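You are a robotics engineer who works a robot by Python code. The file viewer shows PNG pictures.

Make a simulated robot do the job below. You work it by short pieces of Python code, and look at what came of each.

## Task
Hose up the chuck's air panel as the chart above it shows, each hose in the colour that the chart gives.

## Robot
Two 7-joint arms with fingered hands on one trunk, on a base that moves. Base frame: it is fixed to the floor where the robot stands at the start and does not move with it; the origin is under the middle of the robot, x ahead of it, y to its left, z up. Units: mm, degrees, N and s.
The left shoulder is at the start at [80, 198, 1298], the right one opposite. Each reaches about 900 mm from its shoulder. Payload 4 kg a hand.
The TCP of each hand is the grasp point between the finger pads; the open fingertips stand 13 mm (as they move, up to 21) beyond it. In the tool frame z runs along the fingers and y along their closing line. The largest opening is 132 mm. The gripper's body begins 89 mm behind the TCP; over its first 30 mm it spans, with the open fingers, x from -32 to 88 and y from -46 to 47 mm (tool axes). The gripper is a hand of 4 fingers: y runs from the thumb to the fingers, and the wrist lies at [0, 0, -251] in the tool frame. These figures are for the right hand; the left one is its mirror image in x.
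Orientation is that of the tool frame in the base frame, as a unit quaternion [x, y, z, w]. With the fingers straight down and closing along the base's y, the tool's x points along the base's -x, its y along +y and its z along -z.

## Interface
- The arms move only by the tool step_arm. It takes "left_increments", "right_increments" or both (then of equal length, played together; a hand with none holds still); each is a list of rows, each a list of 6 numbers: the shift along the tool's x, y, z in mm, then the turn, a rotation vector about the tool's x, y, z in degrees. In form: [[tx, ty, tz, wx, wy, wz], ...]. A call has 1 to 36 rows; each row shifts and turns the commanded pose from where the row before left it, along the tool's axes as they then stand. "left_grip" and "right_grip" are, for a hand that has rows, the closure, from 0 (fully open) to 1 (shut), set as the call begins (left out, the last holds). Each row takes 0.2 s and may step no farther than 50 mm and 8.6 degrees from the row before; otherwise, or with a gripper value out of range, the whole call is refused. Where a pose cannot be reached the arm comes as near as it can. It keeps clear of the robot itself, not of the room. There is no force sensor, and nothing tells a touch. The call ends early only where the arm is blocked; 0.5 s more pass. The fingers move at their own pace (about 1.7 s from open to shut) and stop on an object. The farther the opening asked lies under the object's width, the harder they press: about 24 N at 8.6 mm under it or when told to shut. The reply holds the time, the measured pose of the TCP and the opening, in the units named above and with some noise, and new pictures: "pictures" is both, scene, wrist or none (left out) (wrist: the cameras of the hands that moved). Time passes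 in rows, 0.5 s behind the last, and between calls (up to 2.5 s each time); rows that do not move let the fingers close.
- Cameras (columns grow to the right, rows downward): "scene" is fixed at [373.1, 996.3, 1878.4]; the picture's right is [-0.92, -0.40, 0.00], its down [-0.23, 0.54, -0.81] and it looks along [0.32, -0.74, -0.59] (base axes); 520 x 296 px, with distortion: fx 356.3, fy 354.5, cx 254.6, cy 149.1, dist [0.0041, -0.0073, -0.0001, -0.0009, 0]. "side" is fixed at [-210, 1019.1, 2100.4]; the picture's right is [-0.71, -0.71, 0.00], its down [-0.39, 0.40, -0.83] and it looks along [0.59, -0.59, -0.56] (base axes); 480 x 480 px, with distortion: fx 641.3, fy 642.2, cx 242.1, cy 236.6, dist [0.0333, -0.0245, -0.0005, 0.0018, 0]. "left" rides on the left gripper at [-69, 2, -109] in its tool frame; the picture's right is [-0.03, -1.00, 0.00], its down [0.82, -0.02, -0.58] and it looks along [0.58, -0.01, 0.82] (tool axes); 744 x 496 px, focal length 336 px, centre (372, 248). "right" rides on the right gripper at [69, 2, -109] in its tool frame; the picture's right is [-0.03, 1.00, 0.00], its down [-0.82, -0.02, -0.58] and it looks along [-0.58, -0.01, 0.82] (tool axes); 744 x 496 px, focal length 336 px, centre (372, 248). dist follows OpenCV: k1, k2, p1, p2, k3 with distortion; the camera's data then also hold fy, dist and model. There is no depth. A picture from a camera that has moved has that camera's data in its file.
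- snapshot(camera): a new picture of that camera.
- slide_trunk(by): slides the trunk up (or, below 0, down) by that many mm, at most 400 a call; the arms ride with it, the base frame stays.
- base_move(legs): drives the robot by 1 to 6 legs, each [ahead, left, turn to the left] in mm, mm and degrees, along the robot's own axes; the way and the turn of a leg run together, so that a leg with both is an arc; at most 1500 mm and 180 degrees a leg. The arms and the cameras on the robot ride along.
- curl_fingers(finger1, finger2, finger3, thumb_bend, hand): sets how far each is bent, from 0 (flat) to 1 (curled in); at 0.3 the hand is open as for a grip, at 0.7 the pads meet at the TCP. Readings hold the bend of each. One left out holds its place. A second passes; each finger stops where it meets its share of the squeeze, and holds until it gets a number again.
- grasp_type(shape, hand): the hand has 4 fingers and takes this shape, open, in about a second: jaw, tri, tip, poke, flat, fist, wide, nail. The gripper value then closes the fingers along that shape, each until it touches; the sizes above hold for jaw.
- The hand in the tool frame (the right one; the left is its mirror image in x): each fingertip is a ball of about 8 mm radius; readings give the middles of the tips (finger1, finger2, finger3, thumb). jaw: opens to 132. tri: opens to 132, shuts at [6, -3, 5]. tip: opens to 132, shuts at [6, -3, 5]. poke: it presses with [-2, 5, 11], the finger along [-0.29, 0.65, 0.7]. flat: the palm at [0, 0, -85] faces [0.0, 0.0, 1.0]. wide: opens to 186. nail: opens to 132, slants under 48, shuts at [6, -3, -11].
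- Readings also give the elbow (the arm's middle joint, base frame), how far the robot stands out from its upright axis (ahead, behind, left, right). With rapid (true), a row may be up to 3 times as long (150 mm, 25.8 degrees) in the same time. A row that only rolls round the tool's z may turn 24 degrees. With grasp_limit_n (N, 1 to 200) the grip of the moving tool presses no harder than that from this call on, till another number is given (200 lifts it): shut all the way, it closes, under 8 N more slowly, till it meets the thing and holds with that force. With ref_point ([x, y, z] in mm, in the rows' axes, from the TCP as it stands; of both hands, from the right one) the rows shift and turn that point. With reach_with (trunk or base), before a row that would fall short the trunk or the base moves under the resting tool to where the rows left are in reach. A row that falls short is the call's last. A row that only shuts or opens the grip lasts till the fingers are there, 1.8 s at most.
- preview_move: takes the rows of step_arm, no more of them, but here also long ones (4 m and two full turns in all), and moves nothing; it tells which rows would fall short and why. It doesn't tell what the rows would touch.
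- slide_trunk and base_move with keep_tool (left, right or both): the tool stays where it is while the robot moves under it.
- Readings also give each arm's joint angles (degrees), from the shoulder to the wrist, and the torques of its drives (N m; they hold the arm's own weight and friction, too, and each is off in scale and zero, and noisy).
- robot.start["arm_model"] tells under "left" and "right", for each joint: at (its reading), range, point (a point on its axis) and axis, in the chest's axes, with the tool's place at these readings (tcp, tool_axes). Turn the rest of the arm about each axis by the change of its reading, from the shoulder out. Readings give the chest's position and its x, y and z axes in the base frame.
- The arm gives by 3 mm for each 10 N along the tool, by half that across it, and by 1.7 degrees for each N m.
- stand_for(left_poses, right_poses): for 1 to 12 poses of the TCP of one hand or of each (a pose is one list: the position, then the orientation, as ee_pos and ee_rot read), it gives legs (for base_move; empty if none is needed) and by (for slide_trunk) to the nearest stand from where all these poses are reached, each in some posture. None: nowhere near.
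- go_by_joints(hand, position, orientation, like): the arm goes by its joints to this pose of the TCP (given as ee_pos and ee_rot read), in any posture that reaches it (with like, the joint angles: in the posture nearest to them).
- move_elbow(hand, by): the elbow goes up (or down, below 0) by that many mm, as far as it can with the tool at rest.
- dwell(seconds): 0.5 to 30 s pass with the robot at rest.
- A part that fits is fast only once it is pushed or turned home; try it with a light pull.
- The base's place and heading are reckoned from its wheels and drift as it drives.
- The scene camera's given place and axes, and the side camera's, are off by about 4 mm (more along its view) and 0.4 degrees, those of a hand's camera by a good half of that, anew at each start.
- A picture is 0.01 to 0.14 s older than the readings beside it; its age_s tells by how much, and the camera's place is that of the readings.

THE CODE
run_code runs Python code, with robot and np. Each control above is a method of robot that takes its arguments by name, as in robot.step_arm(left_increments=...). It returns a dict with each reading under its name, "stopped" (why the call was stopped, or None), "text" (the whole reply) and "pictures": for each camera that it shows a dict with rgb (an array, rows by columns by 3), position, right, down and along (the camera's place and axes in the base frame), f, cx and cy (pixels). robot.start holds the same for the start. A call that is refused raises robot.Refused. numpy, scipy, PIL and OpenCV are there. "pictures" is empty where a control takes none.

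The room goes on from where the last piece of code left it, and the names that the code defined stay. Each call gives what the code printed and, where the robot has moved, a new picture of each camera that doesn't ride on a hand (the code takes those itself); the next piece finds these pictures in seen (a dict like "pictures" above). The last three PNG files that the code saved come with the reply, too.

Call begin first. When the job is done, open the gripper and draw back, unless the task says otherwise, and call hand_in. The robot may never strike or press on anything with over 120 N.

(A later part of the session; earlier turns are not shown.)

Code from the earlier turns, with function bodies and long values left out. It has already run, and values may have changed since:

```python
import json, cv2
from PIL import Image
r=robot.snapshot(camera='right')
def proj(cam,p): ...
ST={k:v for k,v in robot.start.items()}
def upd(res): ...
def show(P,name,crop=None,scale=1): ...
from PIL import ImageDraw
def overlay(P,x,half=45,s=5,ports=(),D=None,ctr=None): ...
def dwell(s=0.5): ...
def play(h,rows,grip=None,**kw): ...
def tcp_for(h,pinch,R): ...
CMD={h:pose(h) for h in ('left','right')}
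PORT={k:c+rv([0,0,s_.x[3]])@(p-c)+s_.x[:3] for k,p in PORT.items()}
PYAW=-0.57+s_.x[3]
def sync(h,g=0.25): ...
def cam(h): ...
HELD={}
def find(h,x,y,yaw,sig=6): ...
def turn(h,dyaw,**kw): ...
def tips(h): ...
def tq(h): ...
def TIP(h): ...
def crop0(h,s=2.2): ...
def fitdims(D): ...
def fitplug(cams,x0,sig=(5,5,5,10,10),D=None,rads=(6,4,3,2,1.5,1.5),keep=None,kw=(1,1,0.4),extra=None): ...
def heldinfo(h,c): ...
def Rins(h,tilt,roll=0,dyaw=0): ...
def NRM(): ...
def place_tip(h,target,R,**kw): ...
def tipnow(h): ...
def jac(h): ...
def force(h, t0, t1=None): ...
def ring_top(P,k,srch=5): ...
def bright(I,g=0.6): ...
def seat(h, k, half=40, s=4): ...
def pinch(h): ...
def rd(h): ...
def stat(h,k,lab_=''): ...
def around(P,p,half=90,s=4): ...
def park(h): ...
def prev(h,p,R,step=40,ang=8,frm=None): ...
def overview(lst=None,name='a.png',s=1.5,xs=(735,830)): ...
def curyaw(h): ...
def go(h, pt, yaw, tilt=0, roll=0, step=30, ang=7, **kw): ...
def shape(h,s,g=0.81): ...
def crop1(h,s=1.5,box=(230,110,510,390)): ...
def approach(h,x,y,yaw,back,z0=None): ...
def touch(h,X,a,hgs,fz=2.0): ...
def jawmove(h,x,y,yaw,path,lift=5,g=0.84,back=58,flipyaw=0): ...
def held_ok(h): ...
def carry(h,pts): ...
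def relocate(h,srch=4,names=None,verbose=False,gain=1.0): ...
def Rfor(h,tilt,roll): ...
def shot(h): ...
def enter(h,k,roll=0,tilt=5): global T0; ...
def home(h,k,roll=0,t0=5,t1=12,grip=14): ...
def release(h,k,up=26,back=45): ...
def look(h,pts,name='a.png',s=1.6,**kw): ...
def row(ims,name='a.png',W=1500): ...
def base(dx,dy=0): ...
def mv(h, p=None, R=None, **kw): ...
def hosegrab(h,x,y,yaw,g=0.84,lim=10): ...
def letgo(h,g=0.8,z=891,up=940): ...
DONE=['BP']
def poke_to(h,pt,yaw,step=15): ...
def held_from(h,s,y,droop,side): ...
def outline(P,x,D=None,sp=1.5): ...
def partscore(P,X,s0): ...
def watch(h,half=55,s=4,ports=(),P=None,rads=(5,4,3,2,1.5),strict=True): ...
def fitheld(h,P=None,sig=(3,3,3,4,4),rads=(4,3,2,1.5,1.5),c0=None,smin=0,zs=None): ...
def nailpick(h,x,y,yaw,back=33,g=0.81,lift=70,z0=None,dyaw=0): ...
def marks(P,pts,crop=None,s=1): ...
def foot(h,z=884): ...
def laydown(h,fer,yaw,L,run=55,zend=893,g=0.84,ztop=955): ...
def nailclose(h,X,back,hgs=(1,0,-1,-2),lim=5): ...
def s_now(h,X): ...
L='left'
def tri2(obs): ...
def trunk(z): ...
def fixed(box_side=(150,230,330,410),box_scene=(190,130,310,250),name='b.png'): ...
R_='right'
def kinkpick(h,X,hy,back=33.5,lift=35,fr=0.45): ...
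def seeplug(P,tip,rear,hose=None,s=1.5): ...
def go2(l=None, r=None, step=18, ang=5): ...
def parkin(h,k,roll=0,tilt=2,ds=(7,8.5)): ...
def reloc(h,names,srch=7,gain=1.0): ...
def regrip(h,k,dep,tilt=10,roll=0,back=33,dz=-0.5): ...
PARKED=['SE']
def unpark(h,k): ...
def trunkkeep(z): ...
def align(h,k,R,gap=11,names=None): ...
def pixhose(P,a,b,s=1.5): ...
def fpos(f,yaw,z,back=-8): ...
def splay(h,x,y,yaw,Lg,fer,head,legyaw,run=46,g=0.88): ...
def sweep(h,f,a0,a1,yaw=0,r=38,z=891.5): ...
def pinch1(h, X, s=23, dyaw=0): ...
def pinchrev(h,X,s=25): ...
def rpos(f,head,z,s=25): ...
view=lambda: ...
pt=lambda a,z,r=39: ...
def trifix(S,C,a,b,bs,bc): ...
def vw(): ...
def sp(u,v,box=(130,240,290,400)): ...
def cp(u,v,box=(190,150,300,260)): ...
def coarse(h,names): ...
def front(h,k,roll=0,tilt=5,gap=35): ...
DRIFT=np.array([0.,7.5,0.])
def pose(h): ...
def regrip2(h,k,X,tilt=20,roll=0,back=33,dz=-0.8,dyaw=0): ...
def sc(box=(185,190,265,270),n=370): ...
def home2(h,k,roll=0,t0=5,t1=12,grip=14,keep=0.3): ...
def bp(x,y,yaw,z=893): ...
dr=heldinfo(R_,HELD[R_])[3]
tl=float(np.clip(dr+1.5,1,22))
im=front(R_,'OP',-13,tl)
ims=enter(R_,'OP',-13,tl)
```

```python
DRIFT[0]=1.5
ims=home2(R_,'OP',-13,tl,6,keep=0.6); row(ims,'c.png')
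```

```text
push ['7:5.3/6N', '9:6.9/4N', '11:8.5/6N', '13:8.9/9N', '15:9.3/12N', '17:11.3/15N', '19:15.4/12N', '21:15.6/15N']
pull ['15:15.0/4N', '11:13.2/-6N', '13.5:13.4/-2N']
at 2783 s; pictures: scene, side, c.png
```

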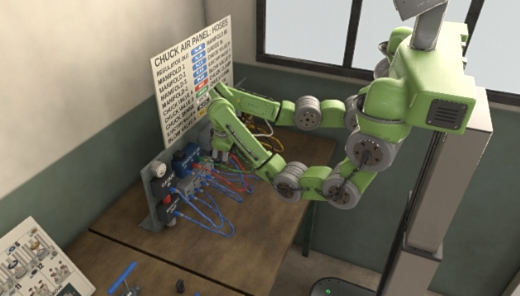

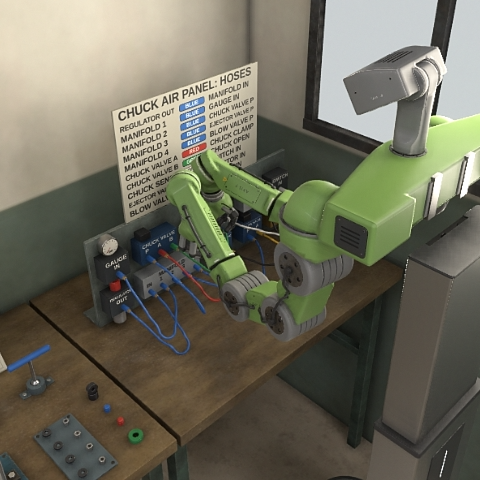

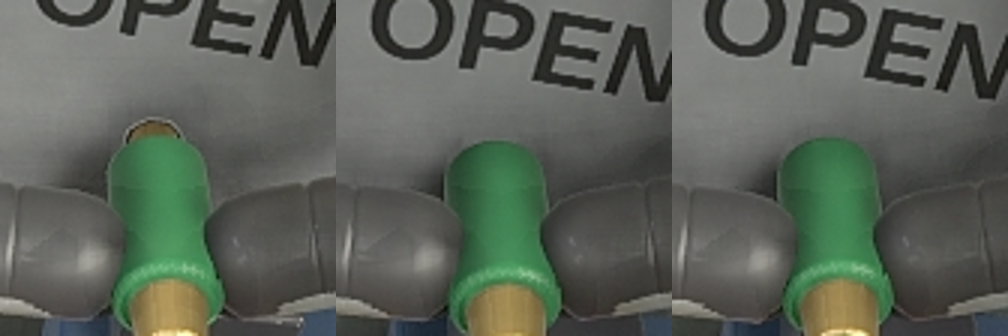

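```python
P,im=release(R_,'OP'); row([im,Image.fromarray(P['rgb'])],'a.png')
go(R_,[895,-55,1130],0,5,0,step=15); go(R_,[875,-160,1140],0,5,8,step=20)
carry(L,[(903,30,1100,0,8,-15),(900,11,1082,0,8,-14)])
watch(L); dr=heldinfo(L,HELD[L])[3]; tl=float(np.clip(dr+1.5,1,22))
im=front(L,'CL',-14,tl)
row([im,crop1(L,1.2)],'c.png'); print(tl, CMD[L][0]-pose(L)[0])
```

```text
OP seated depth 13.5 q 0.81 ports 1
held q 0.90 s 33.8 y -1.3 z -10.9 droop 7.5 side 1.5
coarse (1, 0)
ports 1 shift [-0.29 -0.1  -0.5 ]
held q 0.90 s 33.7 y -1.3 z -10.9 droop 7.5 side 1.5
align CL [([-0.5, -0.2, -0.7], 1), ([-0.2, -0.5, -0.2], 1), ([-0.2, -0.2, -0.3], 1)]
held q 0.90 s 34.0 y -1.3 z -10.6 droop 7.1 side 1.6
tip moved in hand [0.39 0.05 0.17]
9.011488065152225 [-0.25 -0.52  0.29]
at 2796 s; pictures: scene, side, a.png, c.png
```

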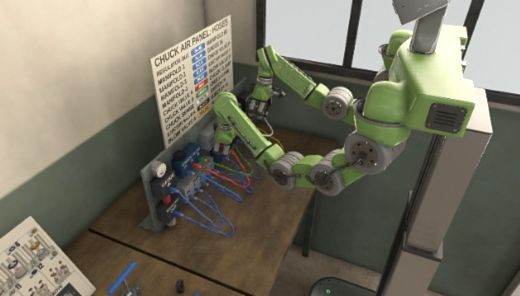

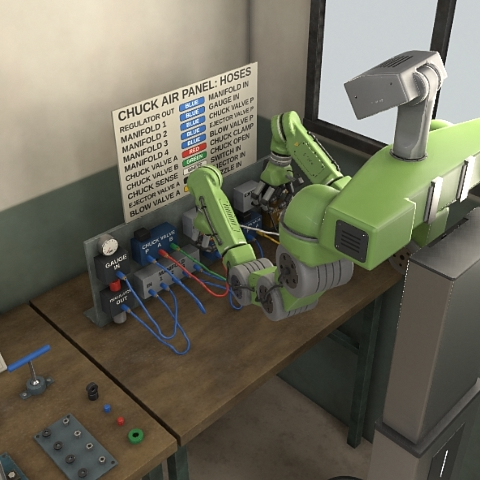

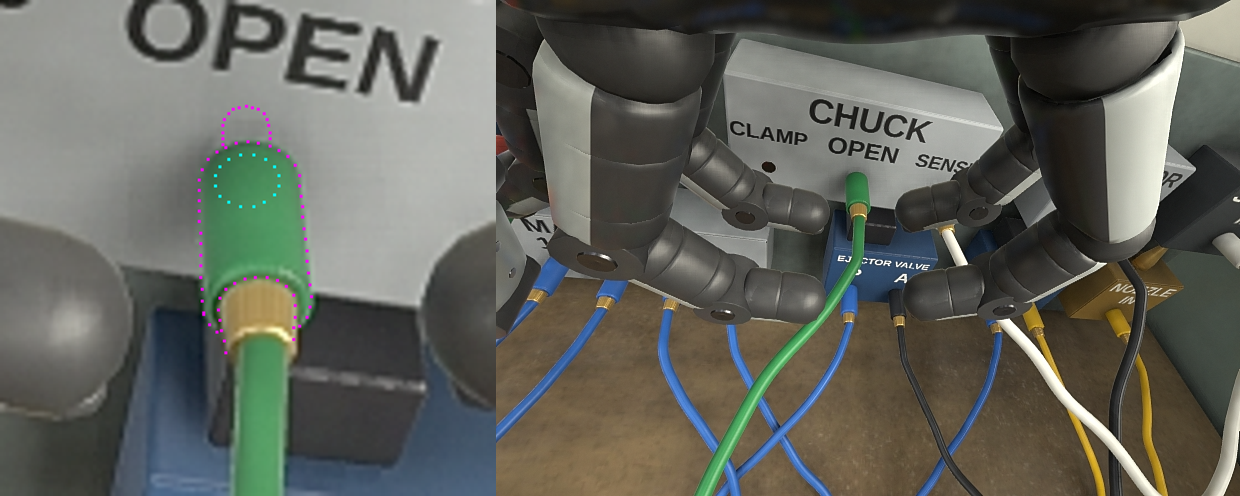

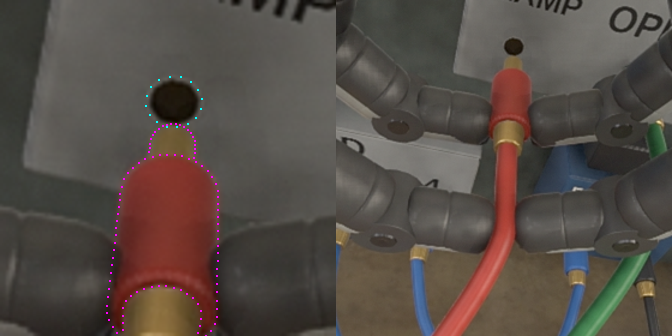

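```python
ims=enter(L,'CL',-14,tl); row(ims,'c.png')
```

```text
cmd 2 depth 2.4 F [ 0.48 -0.27  0.65]
cmd 5 depth 3.5 F [ 2.21 -0.18  1.16]
at 2798 s; pictures: scene, side, c.png
```

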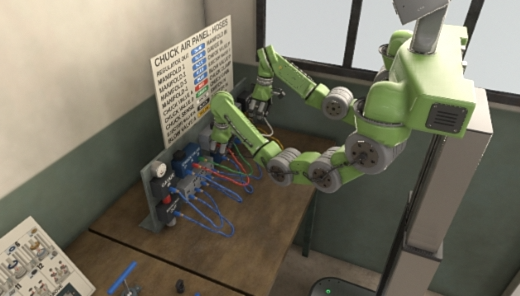

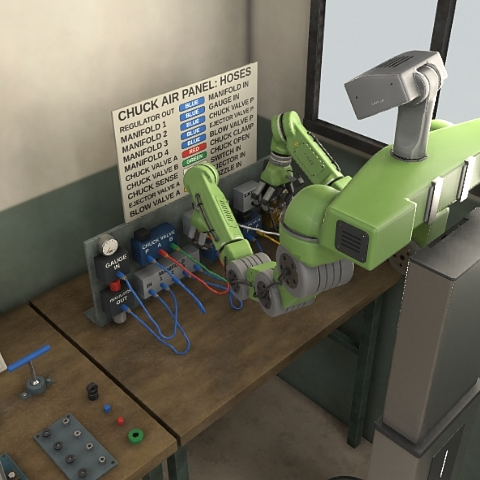

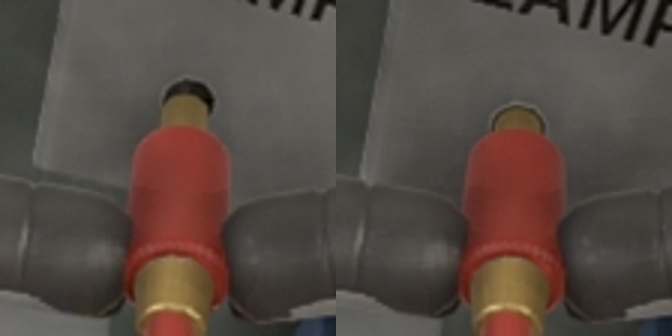

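```python
ims=home2(L,'CL',-14,tl,9,keep=0.6); row(ims,'c.png')
```

```text
push ['7:4.3/3N', '9:7.3/2N', '11:9.1/4N', '13:10.5/6N', '15:10.4/7N', '17:10.6/8N', '19:14.4/7N', '21:14.8/10N', '23:15.8/12N']
pull ['15:14.6/2N', '11:13.9/-3N', '9:13.6/-6N', '13.5:13.9/-2N']
at 2807 s; pictures: scene, side, c.png
```

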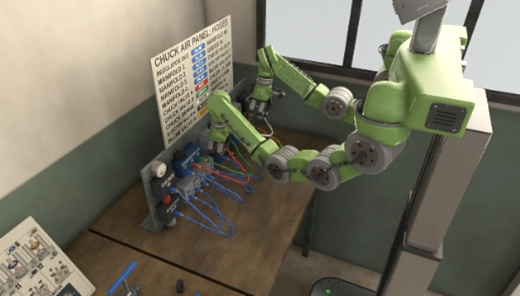

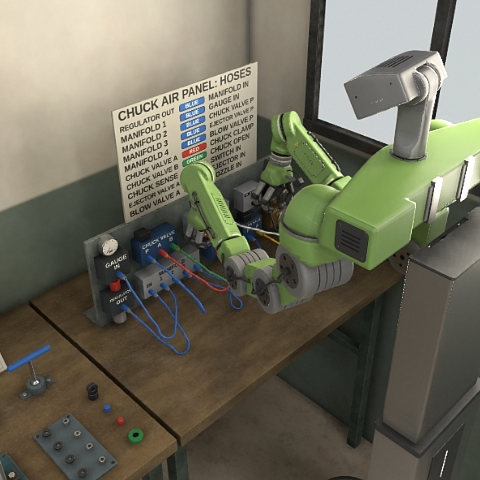

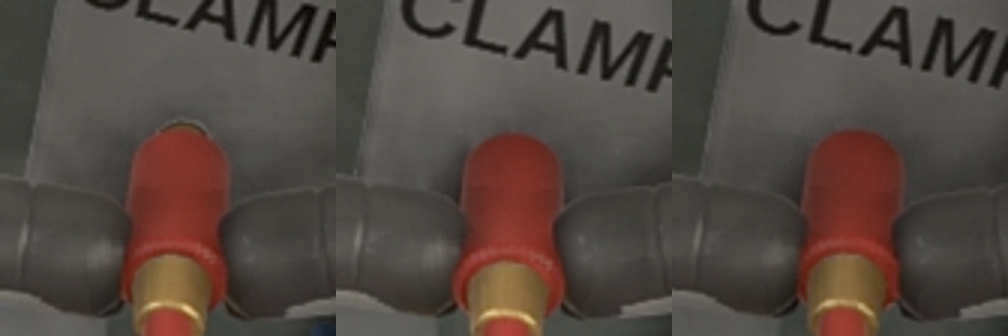

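```python
P,im=release(L,'CL'); print(len(DONE),sorted(set(PORT)-set(DONE)))
go(L,[895,25,1135],0,6,-5,step=15); go(L,[880,60,1140],0,0,0,step=20)
go(L,[880,100,1140],-85,step=25); VIEWS=[]
for y in (235,175,115,55,-5):
    go(L,[903,y,1138],-88,step=25); VIEWS.append(cam(L))
row([Image.fromarray(VIEWS[0]['rgb']),Image.fromarray(VIEWS[3]['rgb'])],'a.png')
```

```text
CL seated depth 12.9 q 0.81 ports 0
20 []
at 2824 s; pictures: scene, side, a.png
```

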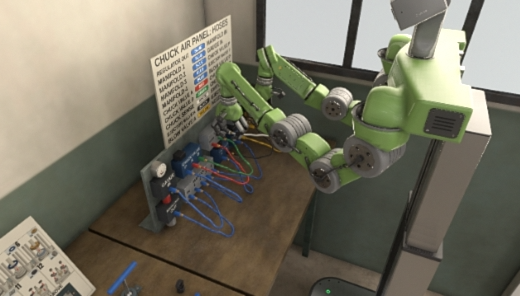

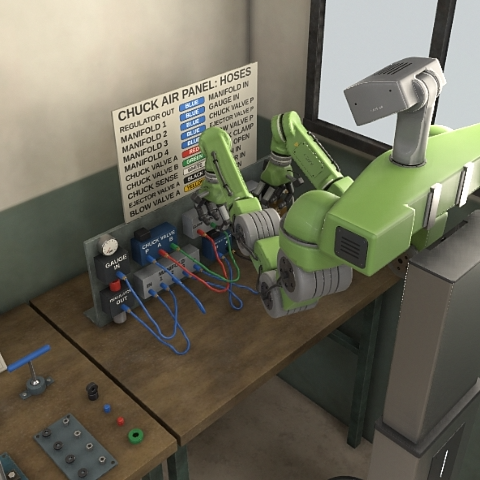

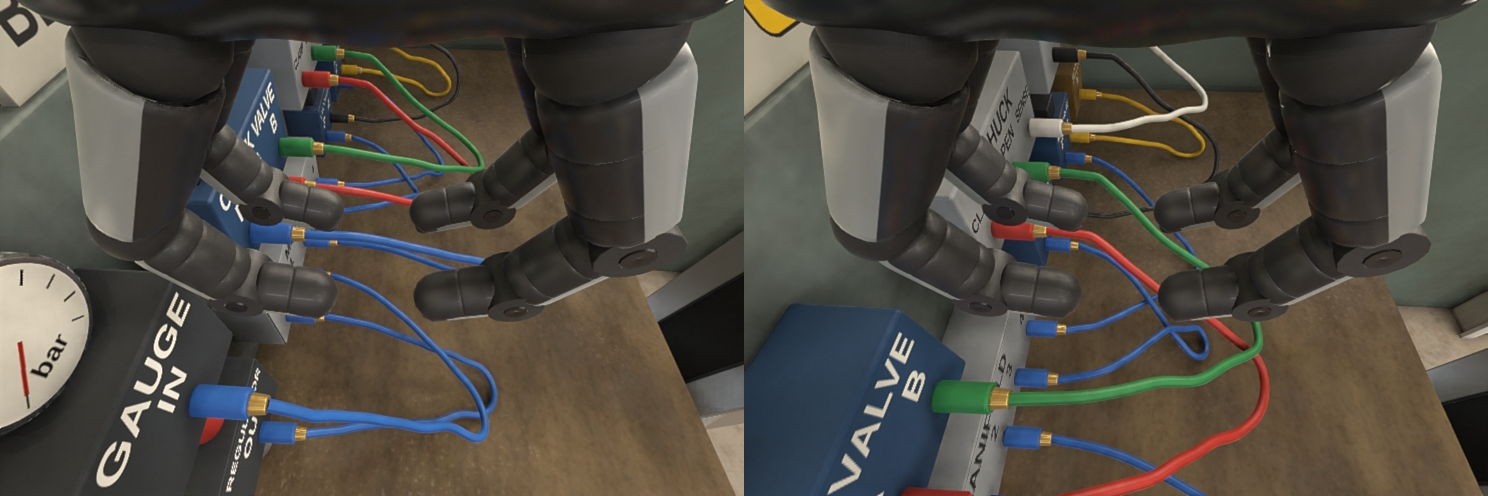

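```python
go(L,[903,-45,1138],-88,step=25); VIEWS.append(cam(L))
go(L,[880,80,1140],-88,step=30); go(L,[870,230,1140],0,step=30)
go(R_,[870,-130,1140],0,0,0); go(R_,[875,-130,1140],85,step=25)
for y in (-275,-215,-165,-100,-45):
    go(R_,[900,y,1138],88,step=25); VIEWS.append(cam(R_))
go(R_,[870,-130,1140],88); go(R_,[865,-150,1140],0)
tiles=[]
order=['RG','MI','M1','M2','M3','M4','EP','EA','BP','BA','NZ','GA','CP','CA','CB','CL','OP','SE','EJ','SW']
for k in order:
    best=None
    for P in VIEWS:
        u,v=proj(P,PORT[k]-10*NRM())
        if not(40<u<704 and 338<v<478) or (PORT[k]-P['position'])@P['along']<50: continue
        sc_=-abs(v-410)
        if best is None or sc_>best[0]: best=(sc_,P,u,v)
    if best is None: print('no view',k); im=Image.new('RGB',(300,240))
    else:
        _,P,u,v=best; d=(PORT[k]-P['position'])@P['along']; hw=336*36/d
        im=bright(Image.fromarray(P['rgb']).crop((int(u-hw),int(v-0.8*hw),int(u+hw),int(v+0.8*hw))).resize((300,240),Image.BICUBIC),0.75)
    ImageDraw.Draw(im).text((4,4),k,fill='magenta'); tiles.append(im)
M=Image.new('RGB',(1500,960))
for i,t in enumerate(tiles): M.paste(t,((i%5)*300,(i//5)*240))
M.save('c.png')
```

```text
right at [ 867.8 -150.8 1131.5] err [-1.57 -2.81  2.  ] [ 0.32 -0.01  0.06] w 24.9 q [ -1.  14.  90.  12. 111. 158. -66.]
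no view OP
at 2847 s; pictures: scene, side, c.png
```

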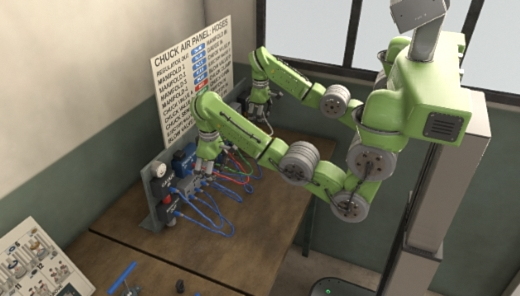

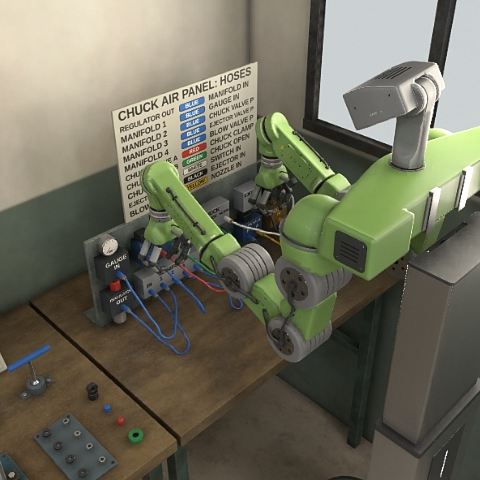

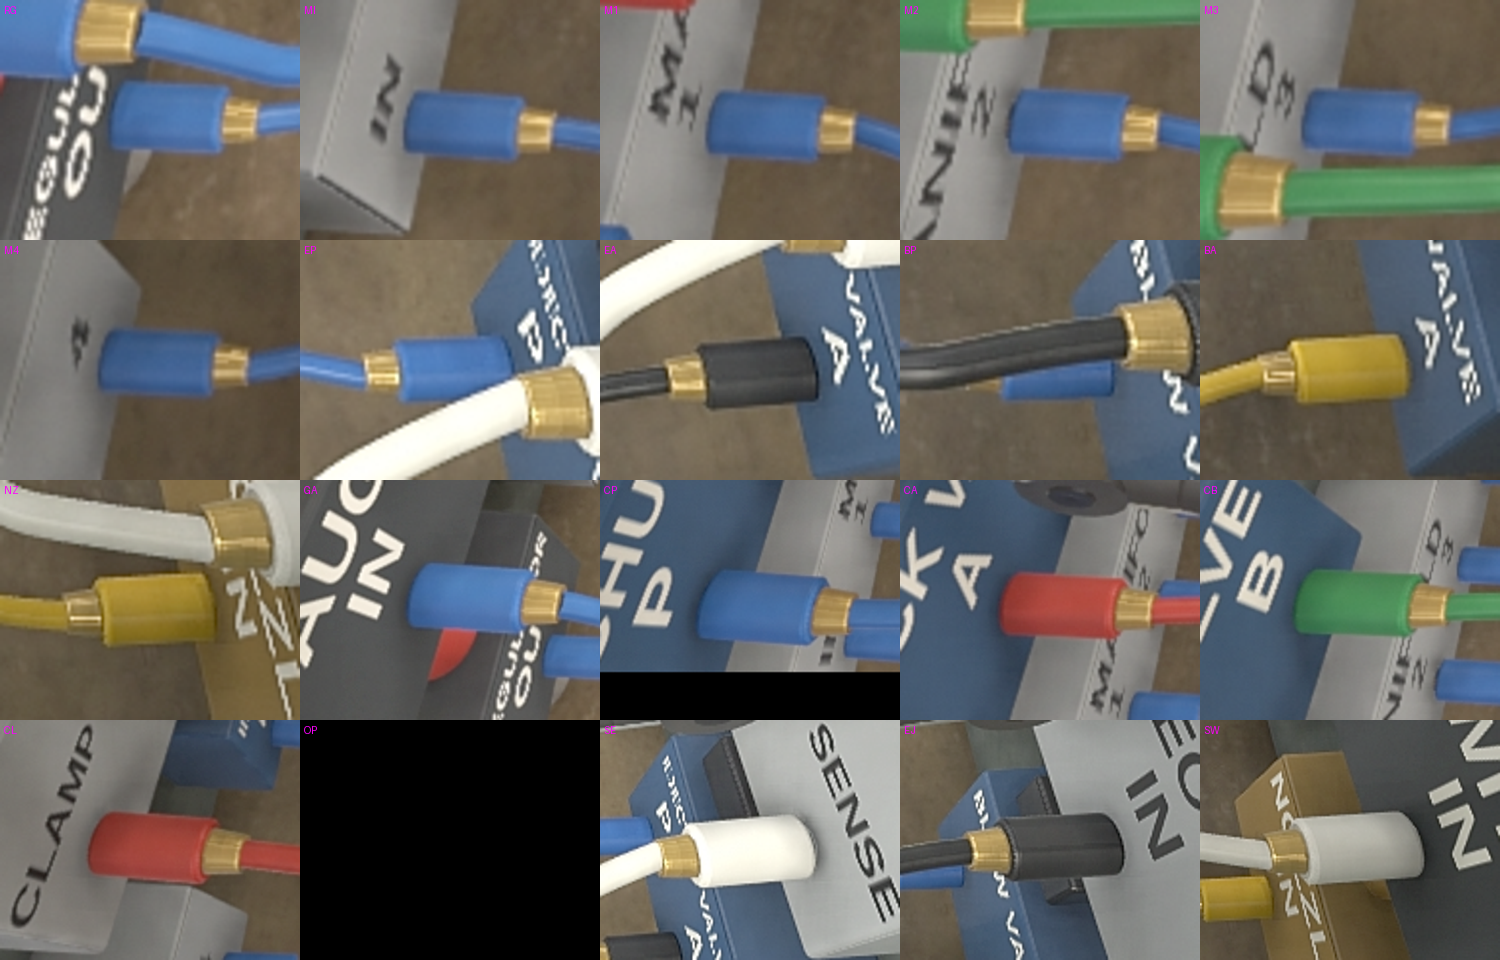

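```python
obs=[]
for i,P in enumerate(VIEWS):
    for k in order:
        u,v=proj(P,PORT[k]-20*NRM())
        if (PORT[k]-P['position'])@P['along']<50 or not(40<u<704 and 55<v<475): continue
        if v<335 and not(295<u<455 and v<175): continue
        try: X,q=fitplug([P],np.r_[PORT[k]+13*NRM(),PYAW,0],sig=(4,2.5,.1,1,0.5),keep=lambda ci,P,l,u:l[:,0]<-13,rads=(6,4,3,2,1.5))
        except Exception as e: continue
        if q>0.6: obs.append((i,k,(X[:3]-PORT[k])@NRM(),q))
for i in range(len(VIEWS)): print(i,[(k,round(d,1),round(q,2)) for j,k,d,q in obs if j==i])
def tile(P,k,hw=16,n=370):
    u,v=proj(P,PORT[k]-3*NRM()); d=(PORT[k]-P['position'])@P['along']; w=336*hw/d
    im=bright(Image.fromarray(P['rgb']).resize((744*4,496*4),Image.BICUBIC).crop((int(4*(u-w)),int(4*(v-w)),int(4*(u+w)),int(4*(v+w)))).resize((n,n),Image.BICUBIC),0.8); ImageDraw.Draw(im).text((4,4),k,fill='magenta'); return im
row([tile(VIEWS[3],'M2'),tile(VIEWS[3],'M3'),tile(VIEWS[2],'M2'),tile(VIEWS[2],'M1')],'a.png')
row([tile(VIEWS[10],'SE'),tile(VIEWS[3],'SE'),tile(VIEWS[8],'EJ'),tile(VIEWS[10],'OP')],'b.png')
```

```text
0 [('RG', np.float64(14.7), 0.63), ('EP', np.float64(13.1), 0.7), ('BP', np.float64(13.6), 0.71), ('BA', np.float64(13.5), 0.81), ('GA', np.float64(11.1), 0.82), ('CB', np.float64(11.9), 0.82), ('CL', np.float64(12.6), 0.83)]
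1 [('MI', np.float64(13.3), 0.81), ('EP', np.float64(14.2), 0.73), ('BP', np.float64(14.8), 0.72), ('CL', np.float64(14.5), 0.83), ('OP', np.float64(14.5), 0.83), ('SE', np.float64(12.7), 0.75)]
2 [('M1', np.float64(12.8), 0.83), ('BA', np.float64(13.9), 0.83), ('NZ', np.float64(14.2), 0.76), ('CP', np.float64(12.2), 0.71), ('CA', np.float64(12.5), 0.82), ('CL', np.float64(13.9), 0.7), ('OP', np.float64(14.2), 0.83), ('SE', np.float64(12.6), 0.81)]
3 [('M2', np.float64(11.9), 0.83), ('M3', np.float64(14.0), 0.82), ('BP', np.float64(14.9), 0.72), ('BA', np.float64(14.2), 0.79), ('NZ', np.float64(15.2), 0.74), ('CB', np.float64(13.8), 0.84), ('SE', np.float64(13.2), 0.78)]
4 [('M3', np.float64(14.4), 0.81), ('M4', np.float64(14.4), 0.79), ('NZ', np.float64(15.6), 0.68), ('EJ', np.float64(16.8), 0.7)]
5 [('M4', np.float64(13.8), 0.8), ('EP', np.float64(14.7), 0.71), ('NZ', np.float64(17.6), 0.77), ('CL', np.float64(14.8), 0.83), ('EJ', np.float64(17.8), 0.67)]
6 [('MI', np.float64(12.7), 0.79), ('M1', np.float64(12.9), 0.66), ('M2', np.float64(12.1), 0.78), ('M3', np.float64(13.3), 0.68), ('M4', np.float64(13.6), 0.8), ('NZ', np.float64(16.0), 0.77), ('OP', np.float64(14.3), 0.83), ('SW', np.float64(16.4), 0.79)]
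7 [('RG', np.float64(11.6), 0.79), ('MI', np.float64(12.4), 0.7), ('M1', np.float64(12.8), 0.79), ('M2', np.float64(11.8), 0.8), ('M3', np.float64(13.4), 0.79), ('M4', np.float64(13.4), 0.66), ('BA', np.float64(14.6), 0.83), ('CL', np.float64(14.1), 0.81), ('OP', np.float64(14.4), 0.83), ('SE', np.float64(12.7), 0.71)]
8 [('RG', np.float64(13.0), 0.8), ('MI', np.float64(13.6), 0.7), ('M1', np.float64(13.7), 0.81), ('M3', np.float64(14.2), 0.79), ('BA', np.float64(15.7), 0.82), ('CL', np.float64(15.0), 0.82), ('OP', np.float64(15.3), 0.83), ('EJ', np.float64(16.9), 0.65)]
9 [('RG', np.float64(12.7), 0.61), ('MI', np.float64(13.0), 0.79), ('M1', np.float64(13.3), 0.68), ('M2', np.float64(12.8), 0.78), ('EA', np.float64(15.5), 0.8), ('CA', np.float64(13.2), 0.78), ('CB', np.float64(14.1), 0.82), ('CL', np.float64(15.1), 0.81)]
10 [('RG', np.float64(13.2), 0.8), ('MI', np.float64(13.4), 0.8), ('EP', np.float64(15.1), 0.68), ('EA', np.float64(16.4), 0.78), ('CP', np.float64(12.5), 0.79), ('CA', np.float64(13.1), 0.78), ('CB', np.float64(14.2), 0.83), ('SE', np.float64(14.2), 0.82)]
at 2847 s; pictures: a.png, b.png
```

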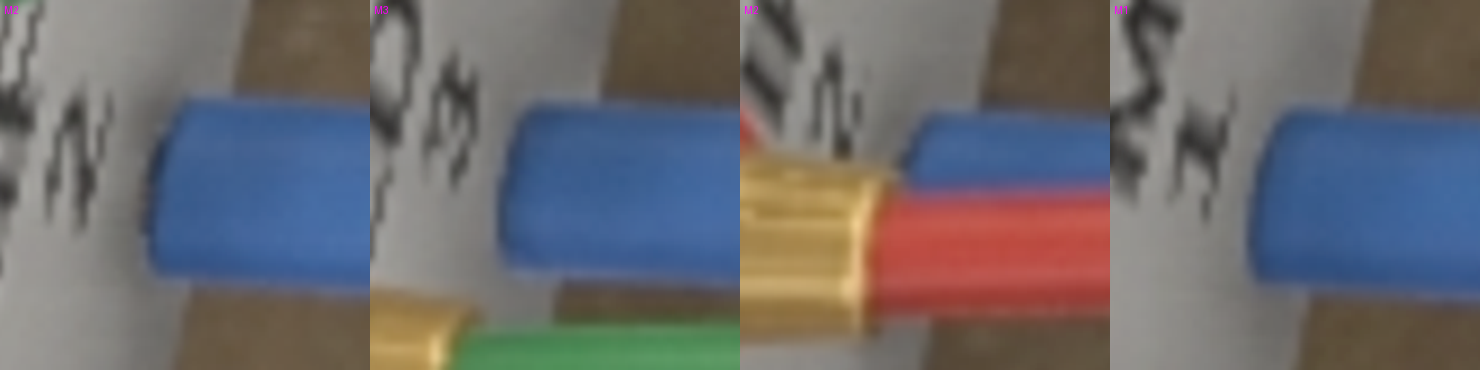

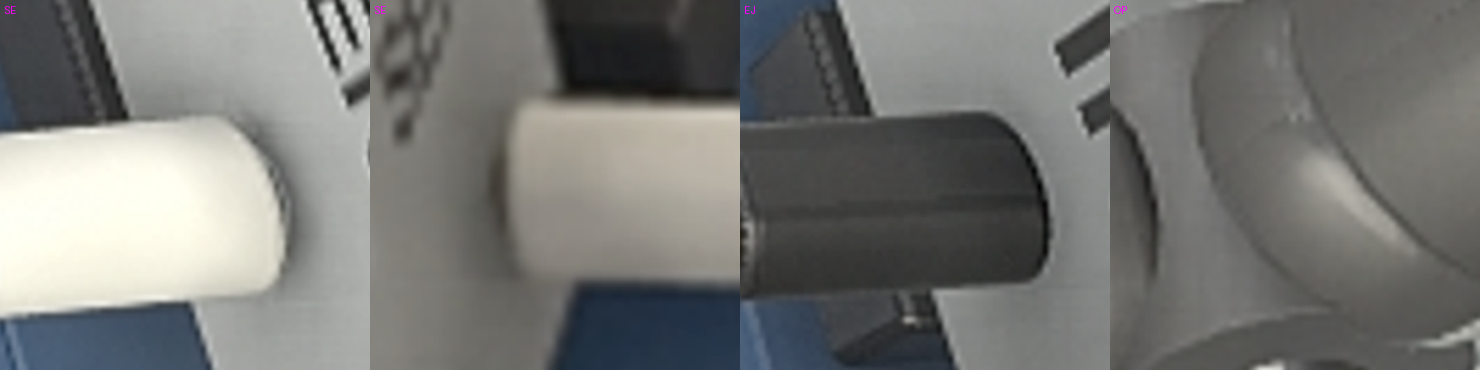

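```python
h=R_; k='SE'; R=Rins(h,9,12); tg=PORT[k]+(12-32)*NRM()
mv(h,tcp_for(h,tg-R[:,2]*42-25*NRM(),R),R,step=15,tol=9); sync(h,0.5); P=cam(h)
for kk in ('OP','CL','SE'):
    X,q=fitplug([P],np.r_[PORT[kk]+13*NRM(),PYAW,0],sig=(3,3,.1,1,0.5),keep=lambda ci,P,l,u:l[:,0]<-13,rads=(8,6,4,3,2,1.5)); print(kk,X[:3]-PORT[kk],q)
show(P,'a.png',scale=1.5); overlay(P,X,56,3,ports=[PORT[k]],ctr=PORT[k]-15*NRM()).save('c.png')
```

```text
OP [12.4   0.64 -0.  ] 0.6387444962675756
CL [13.39  1.77  0.  ] 0.21319813739370416
SE [11.51  0.21 -0.  ] 0.7656334482273965
at 2849 s; pictures: scene, side, a.png, c.png
```

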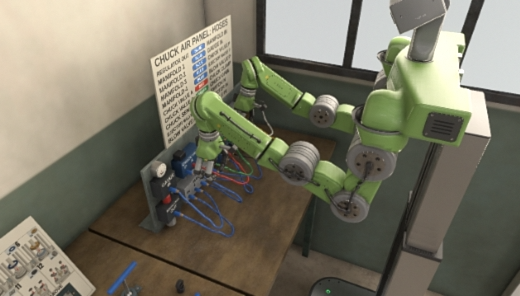

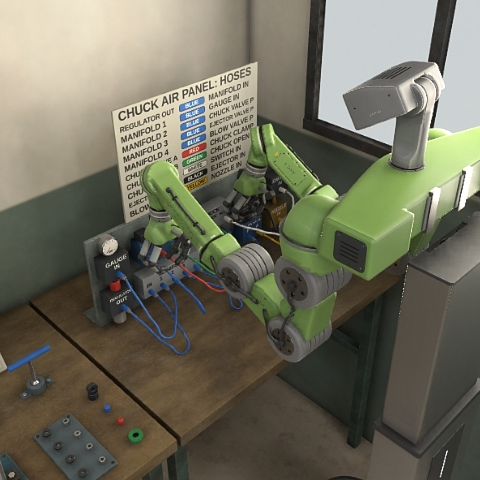

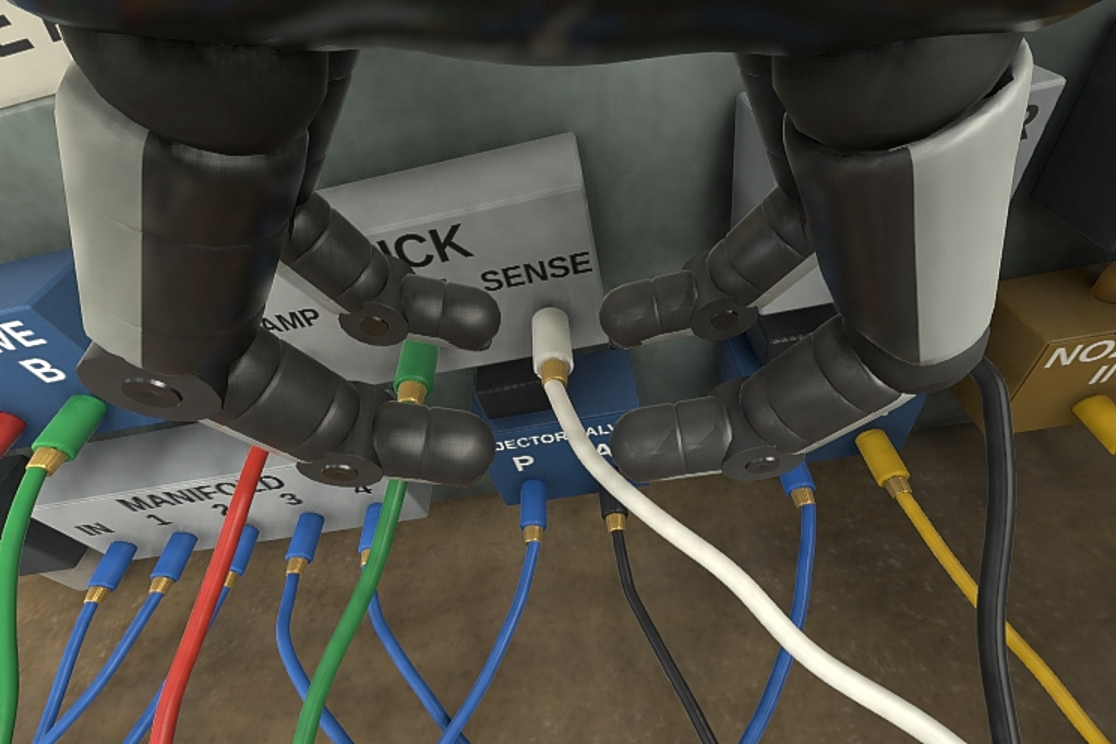

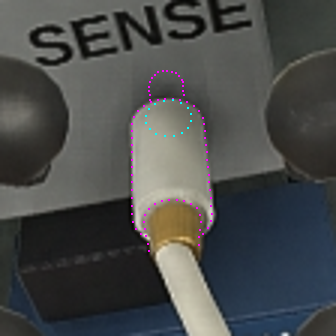

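```python
R=Rins(h,8,12,dyaw=4); tg=X[:3]-33*NRM()+[0,0,-0.5]
mv(h,tcp_for(h,tg-R[:,2]*16,R),R,step=8,tol=9); ims=[crop1(h,1.0)]
mv(h,tcp_for(h,tg,R),R,step=5,tol=9); ims.append(crop1(h,1.0)); T0=tq(h)
play(h,[[0]*6],grip=1.0,grasp_limit_n=14); dwell(1.0); print(tips(h)[:,1],force(h,T0)); ims.append(crop1(h,1.0)); row(ims,'b.png')
def meanpos(h,n=4):
    ps=[]
    for i in range(n): play(h,[[0]*6]); ps.append(rd(h))
    return np.mean(ps,0)
p0=meanpos(h); c0=CMD[h][0].copy(); ims=[shot(h)]
for d in (1.5,3,4.5,6,7.5):
    mv(h,c0+d*NRM(),step=3,tol=20); F=force(h,T0); print('cmd %.1f moved %.1f'%(d,(meanpos(h)-p0)@NRM()),F); ims.append(shot(h))
    if F[0]>13: break
row(ims,'c.png',W=1900)
```

```text
[  7.2  11.8 -11.7 -11.2] [-0.14  0.61  1.18]
cmd 1.5 moved 0.3 [2.69 0.95 0.7 ]
cmd 3.0 moved 0.5 [6.3  1.55 0.71]
cmd 4.5 moved 0.6 [9.08 1.36 0.6 ]
cmd 6.0 moved 3.4 [9.79 0.7  0.51]
cmd 7.5 moved 3.8 [12.55  0.24  0.61]
at 2864 s; pictures: scene, side, b.png, c.png
```

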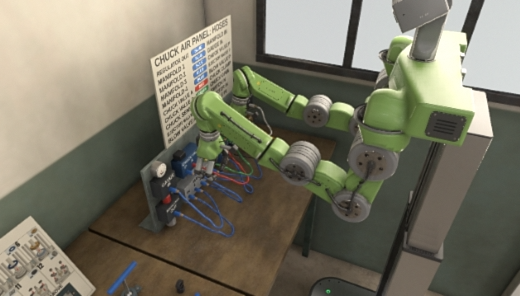

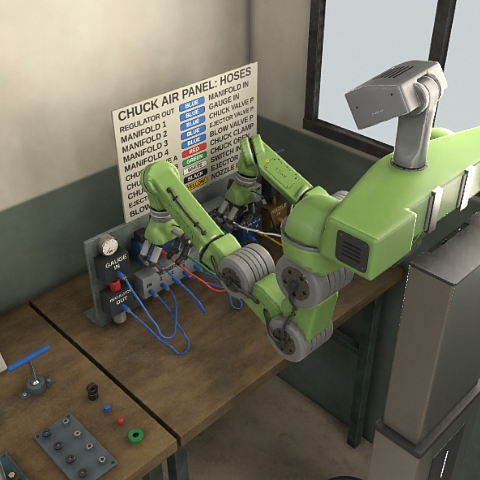

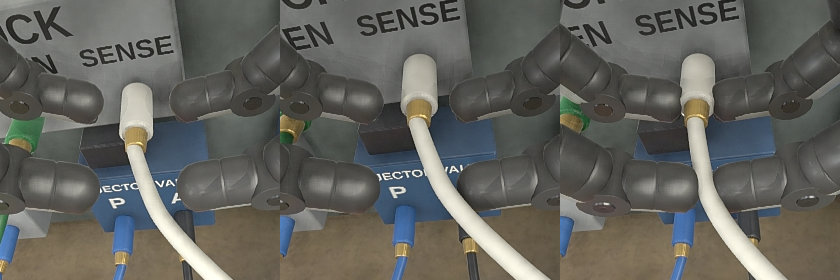

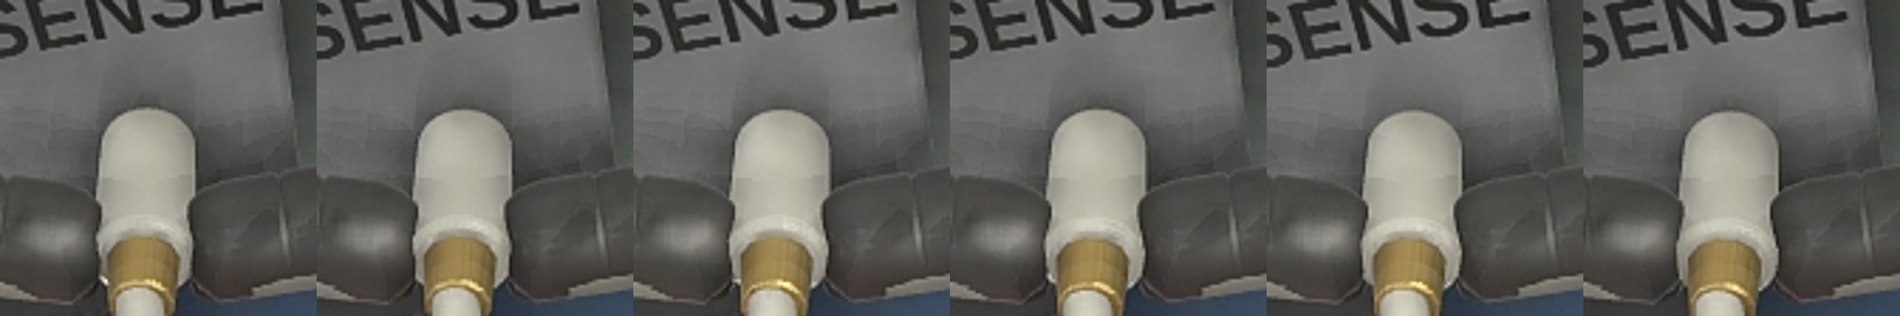

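```python
def lab(h):
    return np.array(Image.fromarray(cam(h)['rgb']).convert('L'),np.float32)
def labshift(a,b,box=(55,100,335,425)):
    A=a[box[0]:box[1],box[2]:box[3]]; A=cv2.resize(A,None,fx=4,fy=4,interpolation=cv2.INTER_CUBIC); B=cv2.resize(b[box[0]-14:box[1]+14,box[2]-10:box[3]+10],None,fx=4,fy=4,interpolation=cv2.INTER_CUBIC)
    r=cv2.matchTemplate(B,A,cv2.TM_CCOEFF_NORMED); y,x=np.unravel_index(r.argmax(),r.shape); return y/4-14,x/4-10
mv(h,c0+9*NRM(),step=3,tol=20); print(force(h,T0),(meanpos(h)-p0)@NRM())
mv(h,c0+3*NRM(),step=3,tol=20); ref=lab(h); print('rest',force(h,T0),(meanpos(h)-p0)@NRM())
for d in (1.5,0.5,-0.5,-1.5,-2.5,-3.5):
    mv(h,c0+d*NRM(),step=3,tol=20); F=force(h,T0); m=(meanpos(h,3)-p0)@NRM(); print('cmd %.1f at %.1f F %.1f'%(d,m,F[0]),labshift(ref,lab(h)))
    if F[0]<-13 or m<0.0: break
print('push back')
for d in (2,3.5,5,6.5,8,9.5):
    mv(h,c0+d*NRM(),step=3,tol=20); F=force(h,T0); m=(meanpos(h,3)-p0)@NRM(); print('cmd %.1f at %.1f F %.1f'%(d,m,F[0]),labshift(ref,lab(h)))
mv(h,c0+4*NRM(),step=3,tol=20); print('rest',force(h,T0),(meanpos(h)-p0)@NRM(),labshift(ref,lab(h)))
```

```text
[16.99  1.28 -0.1 ] 2.6315075274218076
rest [ 3.94  0.24 -0.41] 0.8388504888592645
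cmd 1.5 at 0.5 F -2.0 (np.float64(-0.25), np.float64(-0.75))
cmd 0.5 at 2.3 F -4.2 (np.float64(0.75), np.float64(-1.0))
cmd -0.5 at 1.9 F -8.2 (np.float64(2.5), np.float64(-1.0))
cmd -1.5 at 1.7 F -10.7 (np.float64(-0.5), np.float64(-1.75))
cmd -2.5 at -0.4 F -11.2 (np.float64(2.25), np.float64(-1.0))
push back
cmd 2.0 at 0.3 F 3.3 (np.float64(0.75), np.float64(-1.75))
cmd 3.5 at 0.7 F 5.2 (np.float64(1.75), np.float64(-1.0))
cmd 5.0 at 1.4 F 8.5 (np.float64(0.5), np.float64(-0.75))
cmd 6.5 at 2.9 F 11.1 (np.float64(0.5), np.float64(0.0))
cmd 8.0 at 3.1 F 14.3 (np.float64(1.25), np.float64(-0.25))
cmd 9.5 at 3.8 F 17.9 (np.float64(-0.5), np.float64(-0.75))
rest [ 7.5   0.61 -1.81] 2.045963815334774 (np.float64(0.5), np.float64(-0.25))
at 2885 s; pictures: scene, side
```

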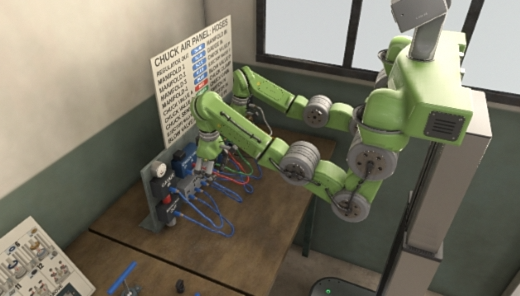

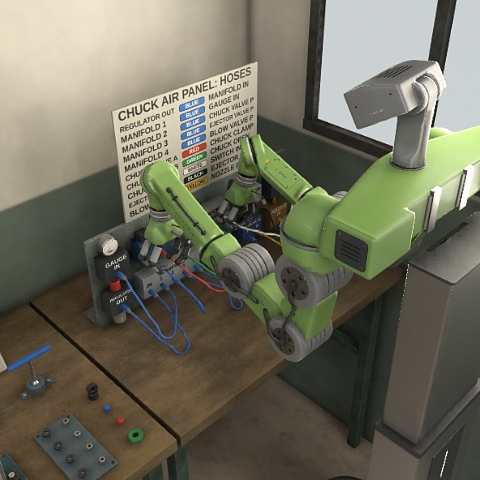

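```python
play(h,[[0]*6],grip=0.815,grasp_limit_n=20); p,R=CMD[h]; mv(h,p-R[:,2]*26-4*NRM(),step=8,tol=9); mv(h,CMD[h][0]-45*NRM()+[0,0,25],step=20,tol=9); sync(h,0.4)
go(R_,[860,-140,1150],0)
go(L,[860,200,1150],0)
upd(robot.grasp_type(shape='flat',hand=L)); print('flat',tips(L).round(0).tolist(),{k:v for k,v in ST.items() if 'bend' in k or 'finger' in k}); ims=[Image.fromarray(cam(L)['rgb'])]
S,C=fixed(box_side=(110,170,250,310),box_scene=(170,110,260,200))
r=upd(robot.curl_fingers(finger1=1.0,finger2=0.0,finger3=1.0,thumb_bend=1.0,hand=L)); print('curl',tips(L).round(0).tolist()); ims.append(Image.fromarray(cam(L)['rgb'])); print(r['text'][:1500])
row(ims,'a.png')
```

```text
Traceback (most recent call last):
  File "code346", line 3, in <module>
    go(R_,[860,-140,1150],0)
    ~~^^^^^^^^^^^^^^^^^^^^^^
  File "code59", line 11, in go
    mv(h,tcp_for(h,c0+(pt-c0)*f,R),R,step=step,ang=ang,**kw)
    ~~^^^^^^^^^^^^^^^^^^^^^^^^^^^^^^^^^^^^^^^^^^^^^^^^^^^^^^
  File "code72", line 16, in mv
    return mv_old(h,p,R,**kw)
  File "code58", line 7, in mv
    if 'fall short' in r_['text']: raise RuntimeError('preview: '+r_['text'].split('\n')[0]+' | to '+str(p))
                                   ^^^^^^^^^^^^^^^^^^^^^^^^^^^^^^^^^^^^^^^^^^^^^^^^^^^^^^^^^^^^^^^^^^^^^^^^^
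RuntimeError: preview: right hand would fall short: row 3 (row 3: joint 3, 6 at its end (1 is at the shoulder); short by 7.0 mm and 1.0 degrees; the last pose is in reach with the trunk moved by 50.0 mm; with reach_with the robot looks for a place from which the rows are in reach) | to [ 842.  -140.  1139.5]
at 2889 s; pictures: scene, side
```

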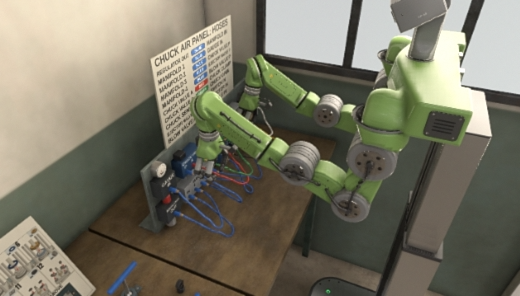

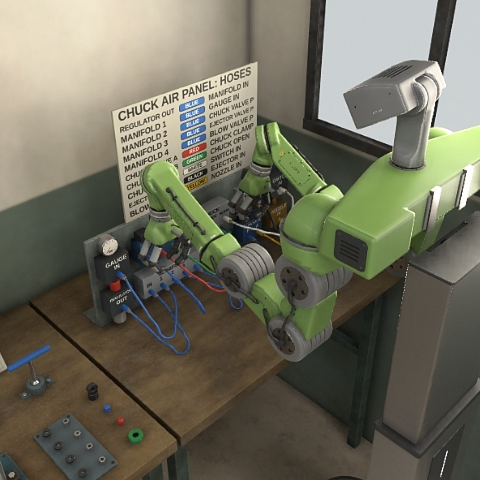

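```python
go(R_,[875,-150,1135],0,5)
upd(robot.grasp_type(shape='flat',hand=L)); print('flat',tips(L).round(0).tolist(),{k:v for k,v in ST.items() if 'bend' in k or 'finger' in k}); ims=[Image.fromarray(cam(L)['rgb'])]
S,C=fixed(box_side=(110,170,250,310),box_scene=(170,110,260,200))
row(ims,'a.png')
```

```text
flat [[-18.0, 34.0, 16.0], [19.0, 11.0, 14.0], [18.0, -11.0, 14.0], [-18.0, 24.0, 2.0]] {'left_bend': [0.51, 0.64, 0.63, 0.72], 'left_fingertips': [[-18.3, 33.6, 16.1], [19.0, 11.0, 14.2], [18.1, -11.2, 13.8], [-17.8, 24.2, 2.0]], 'right_bend': [0.68, 0.67, 0.68, 0.53], 'right_fingertips': [[18.2, 21.1, -11.0], [-18.4, 21.1, -10.9], [-18.7, -19.7, -10.9], [19.2, -19.7, -11.6]]}
at 2891 s; pictures: scene, side, b.png, a.png
```

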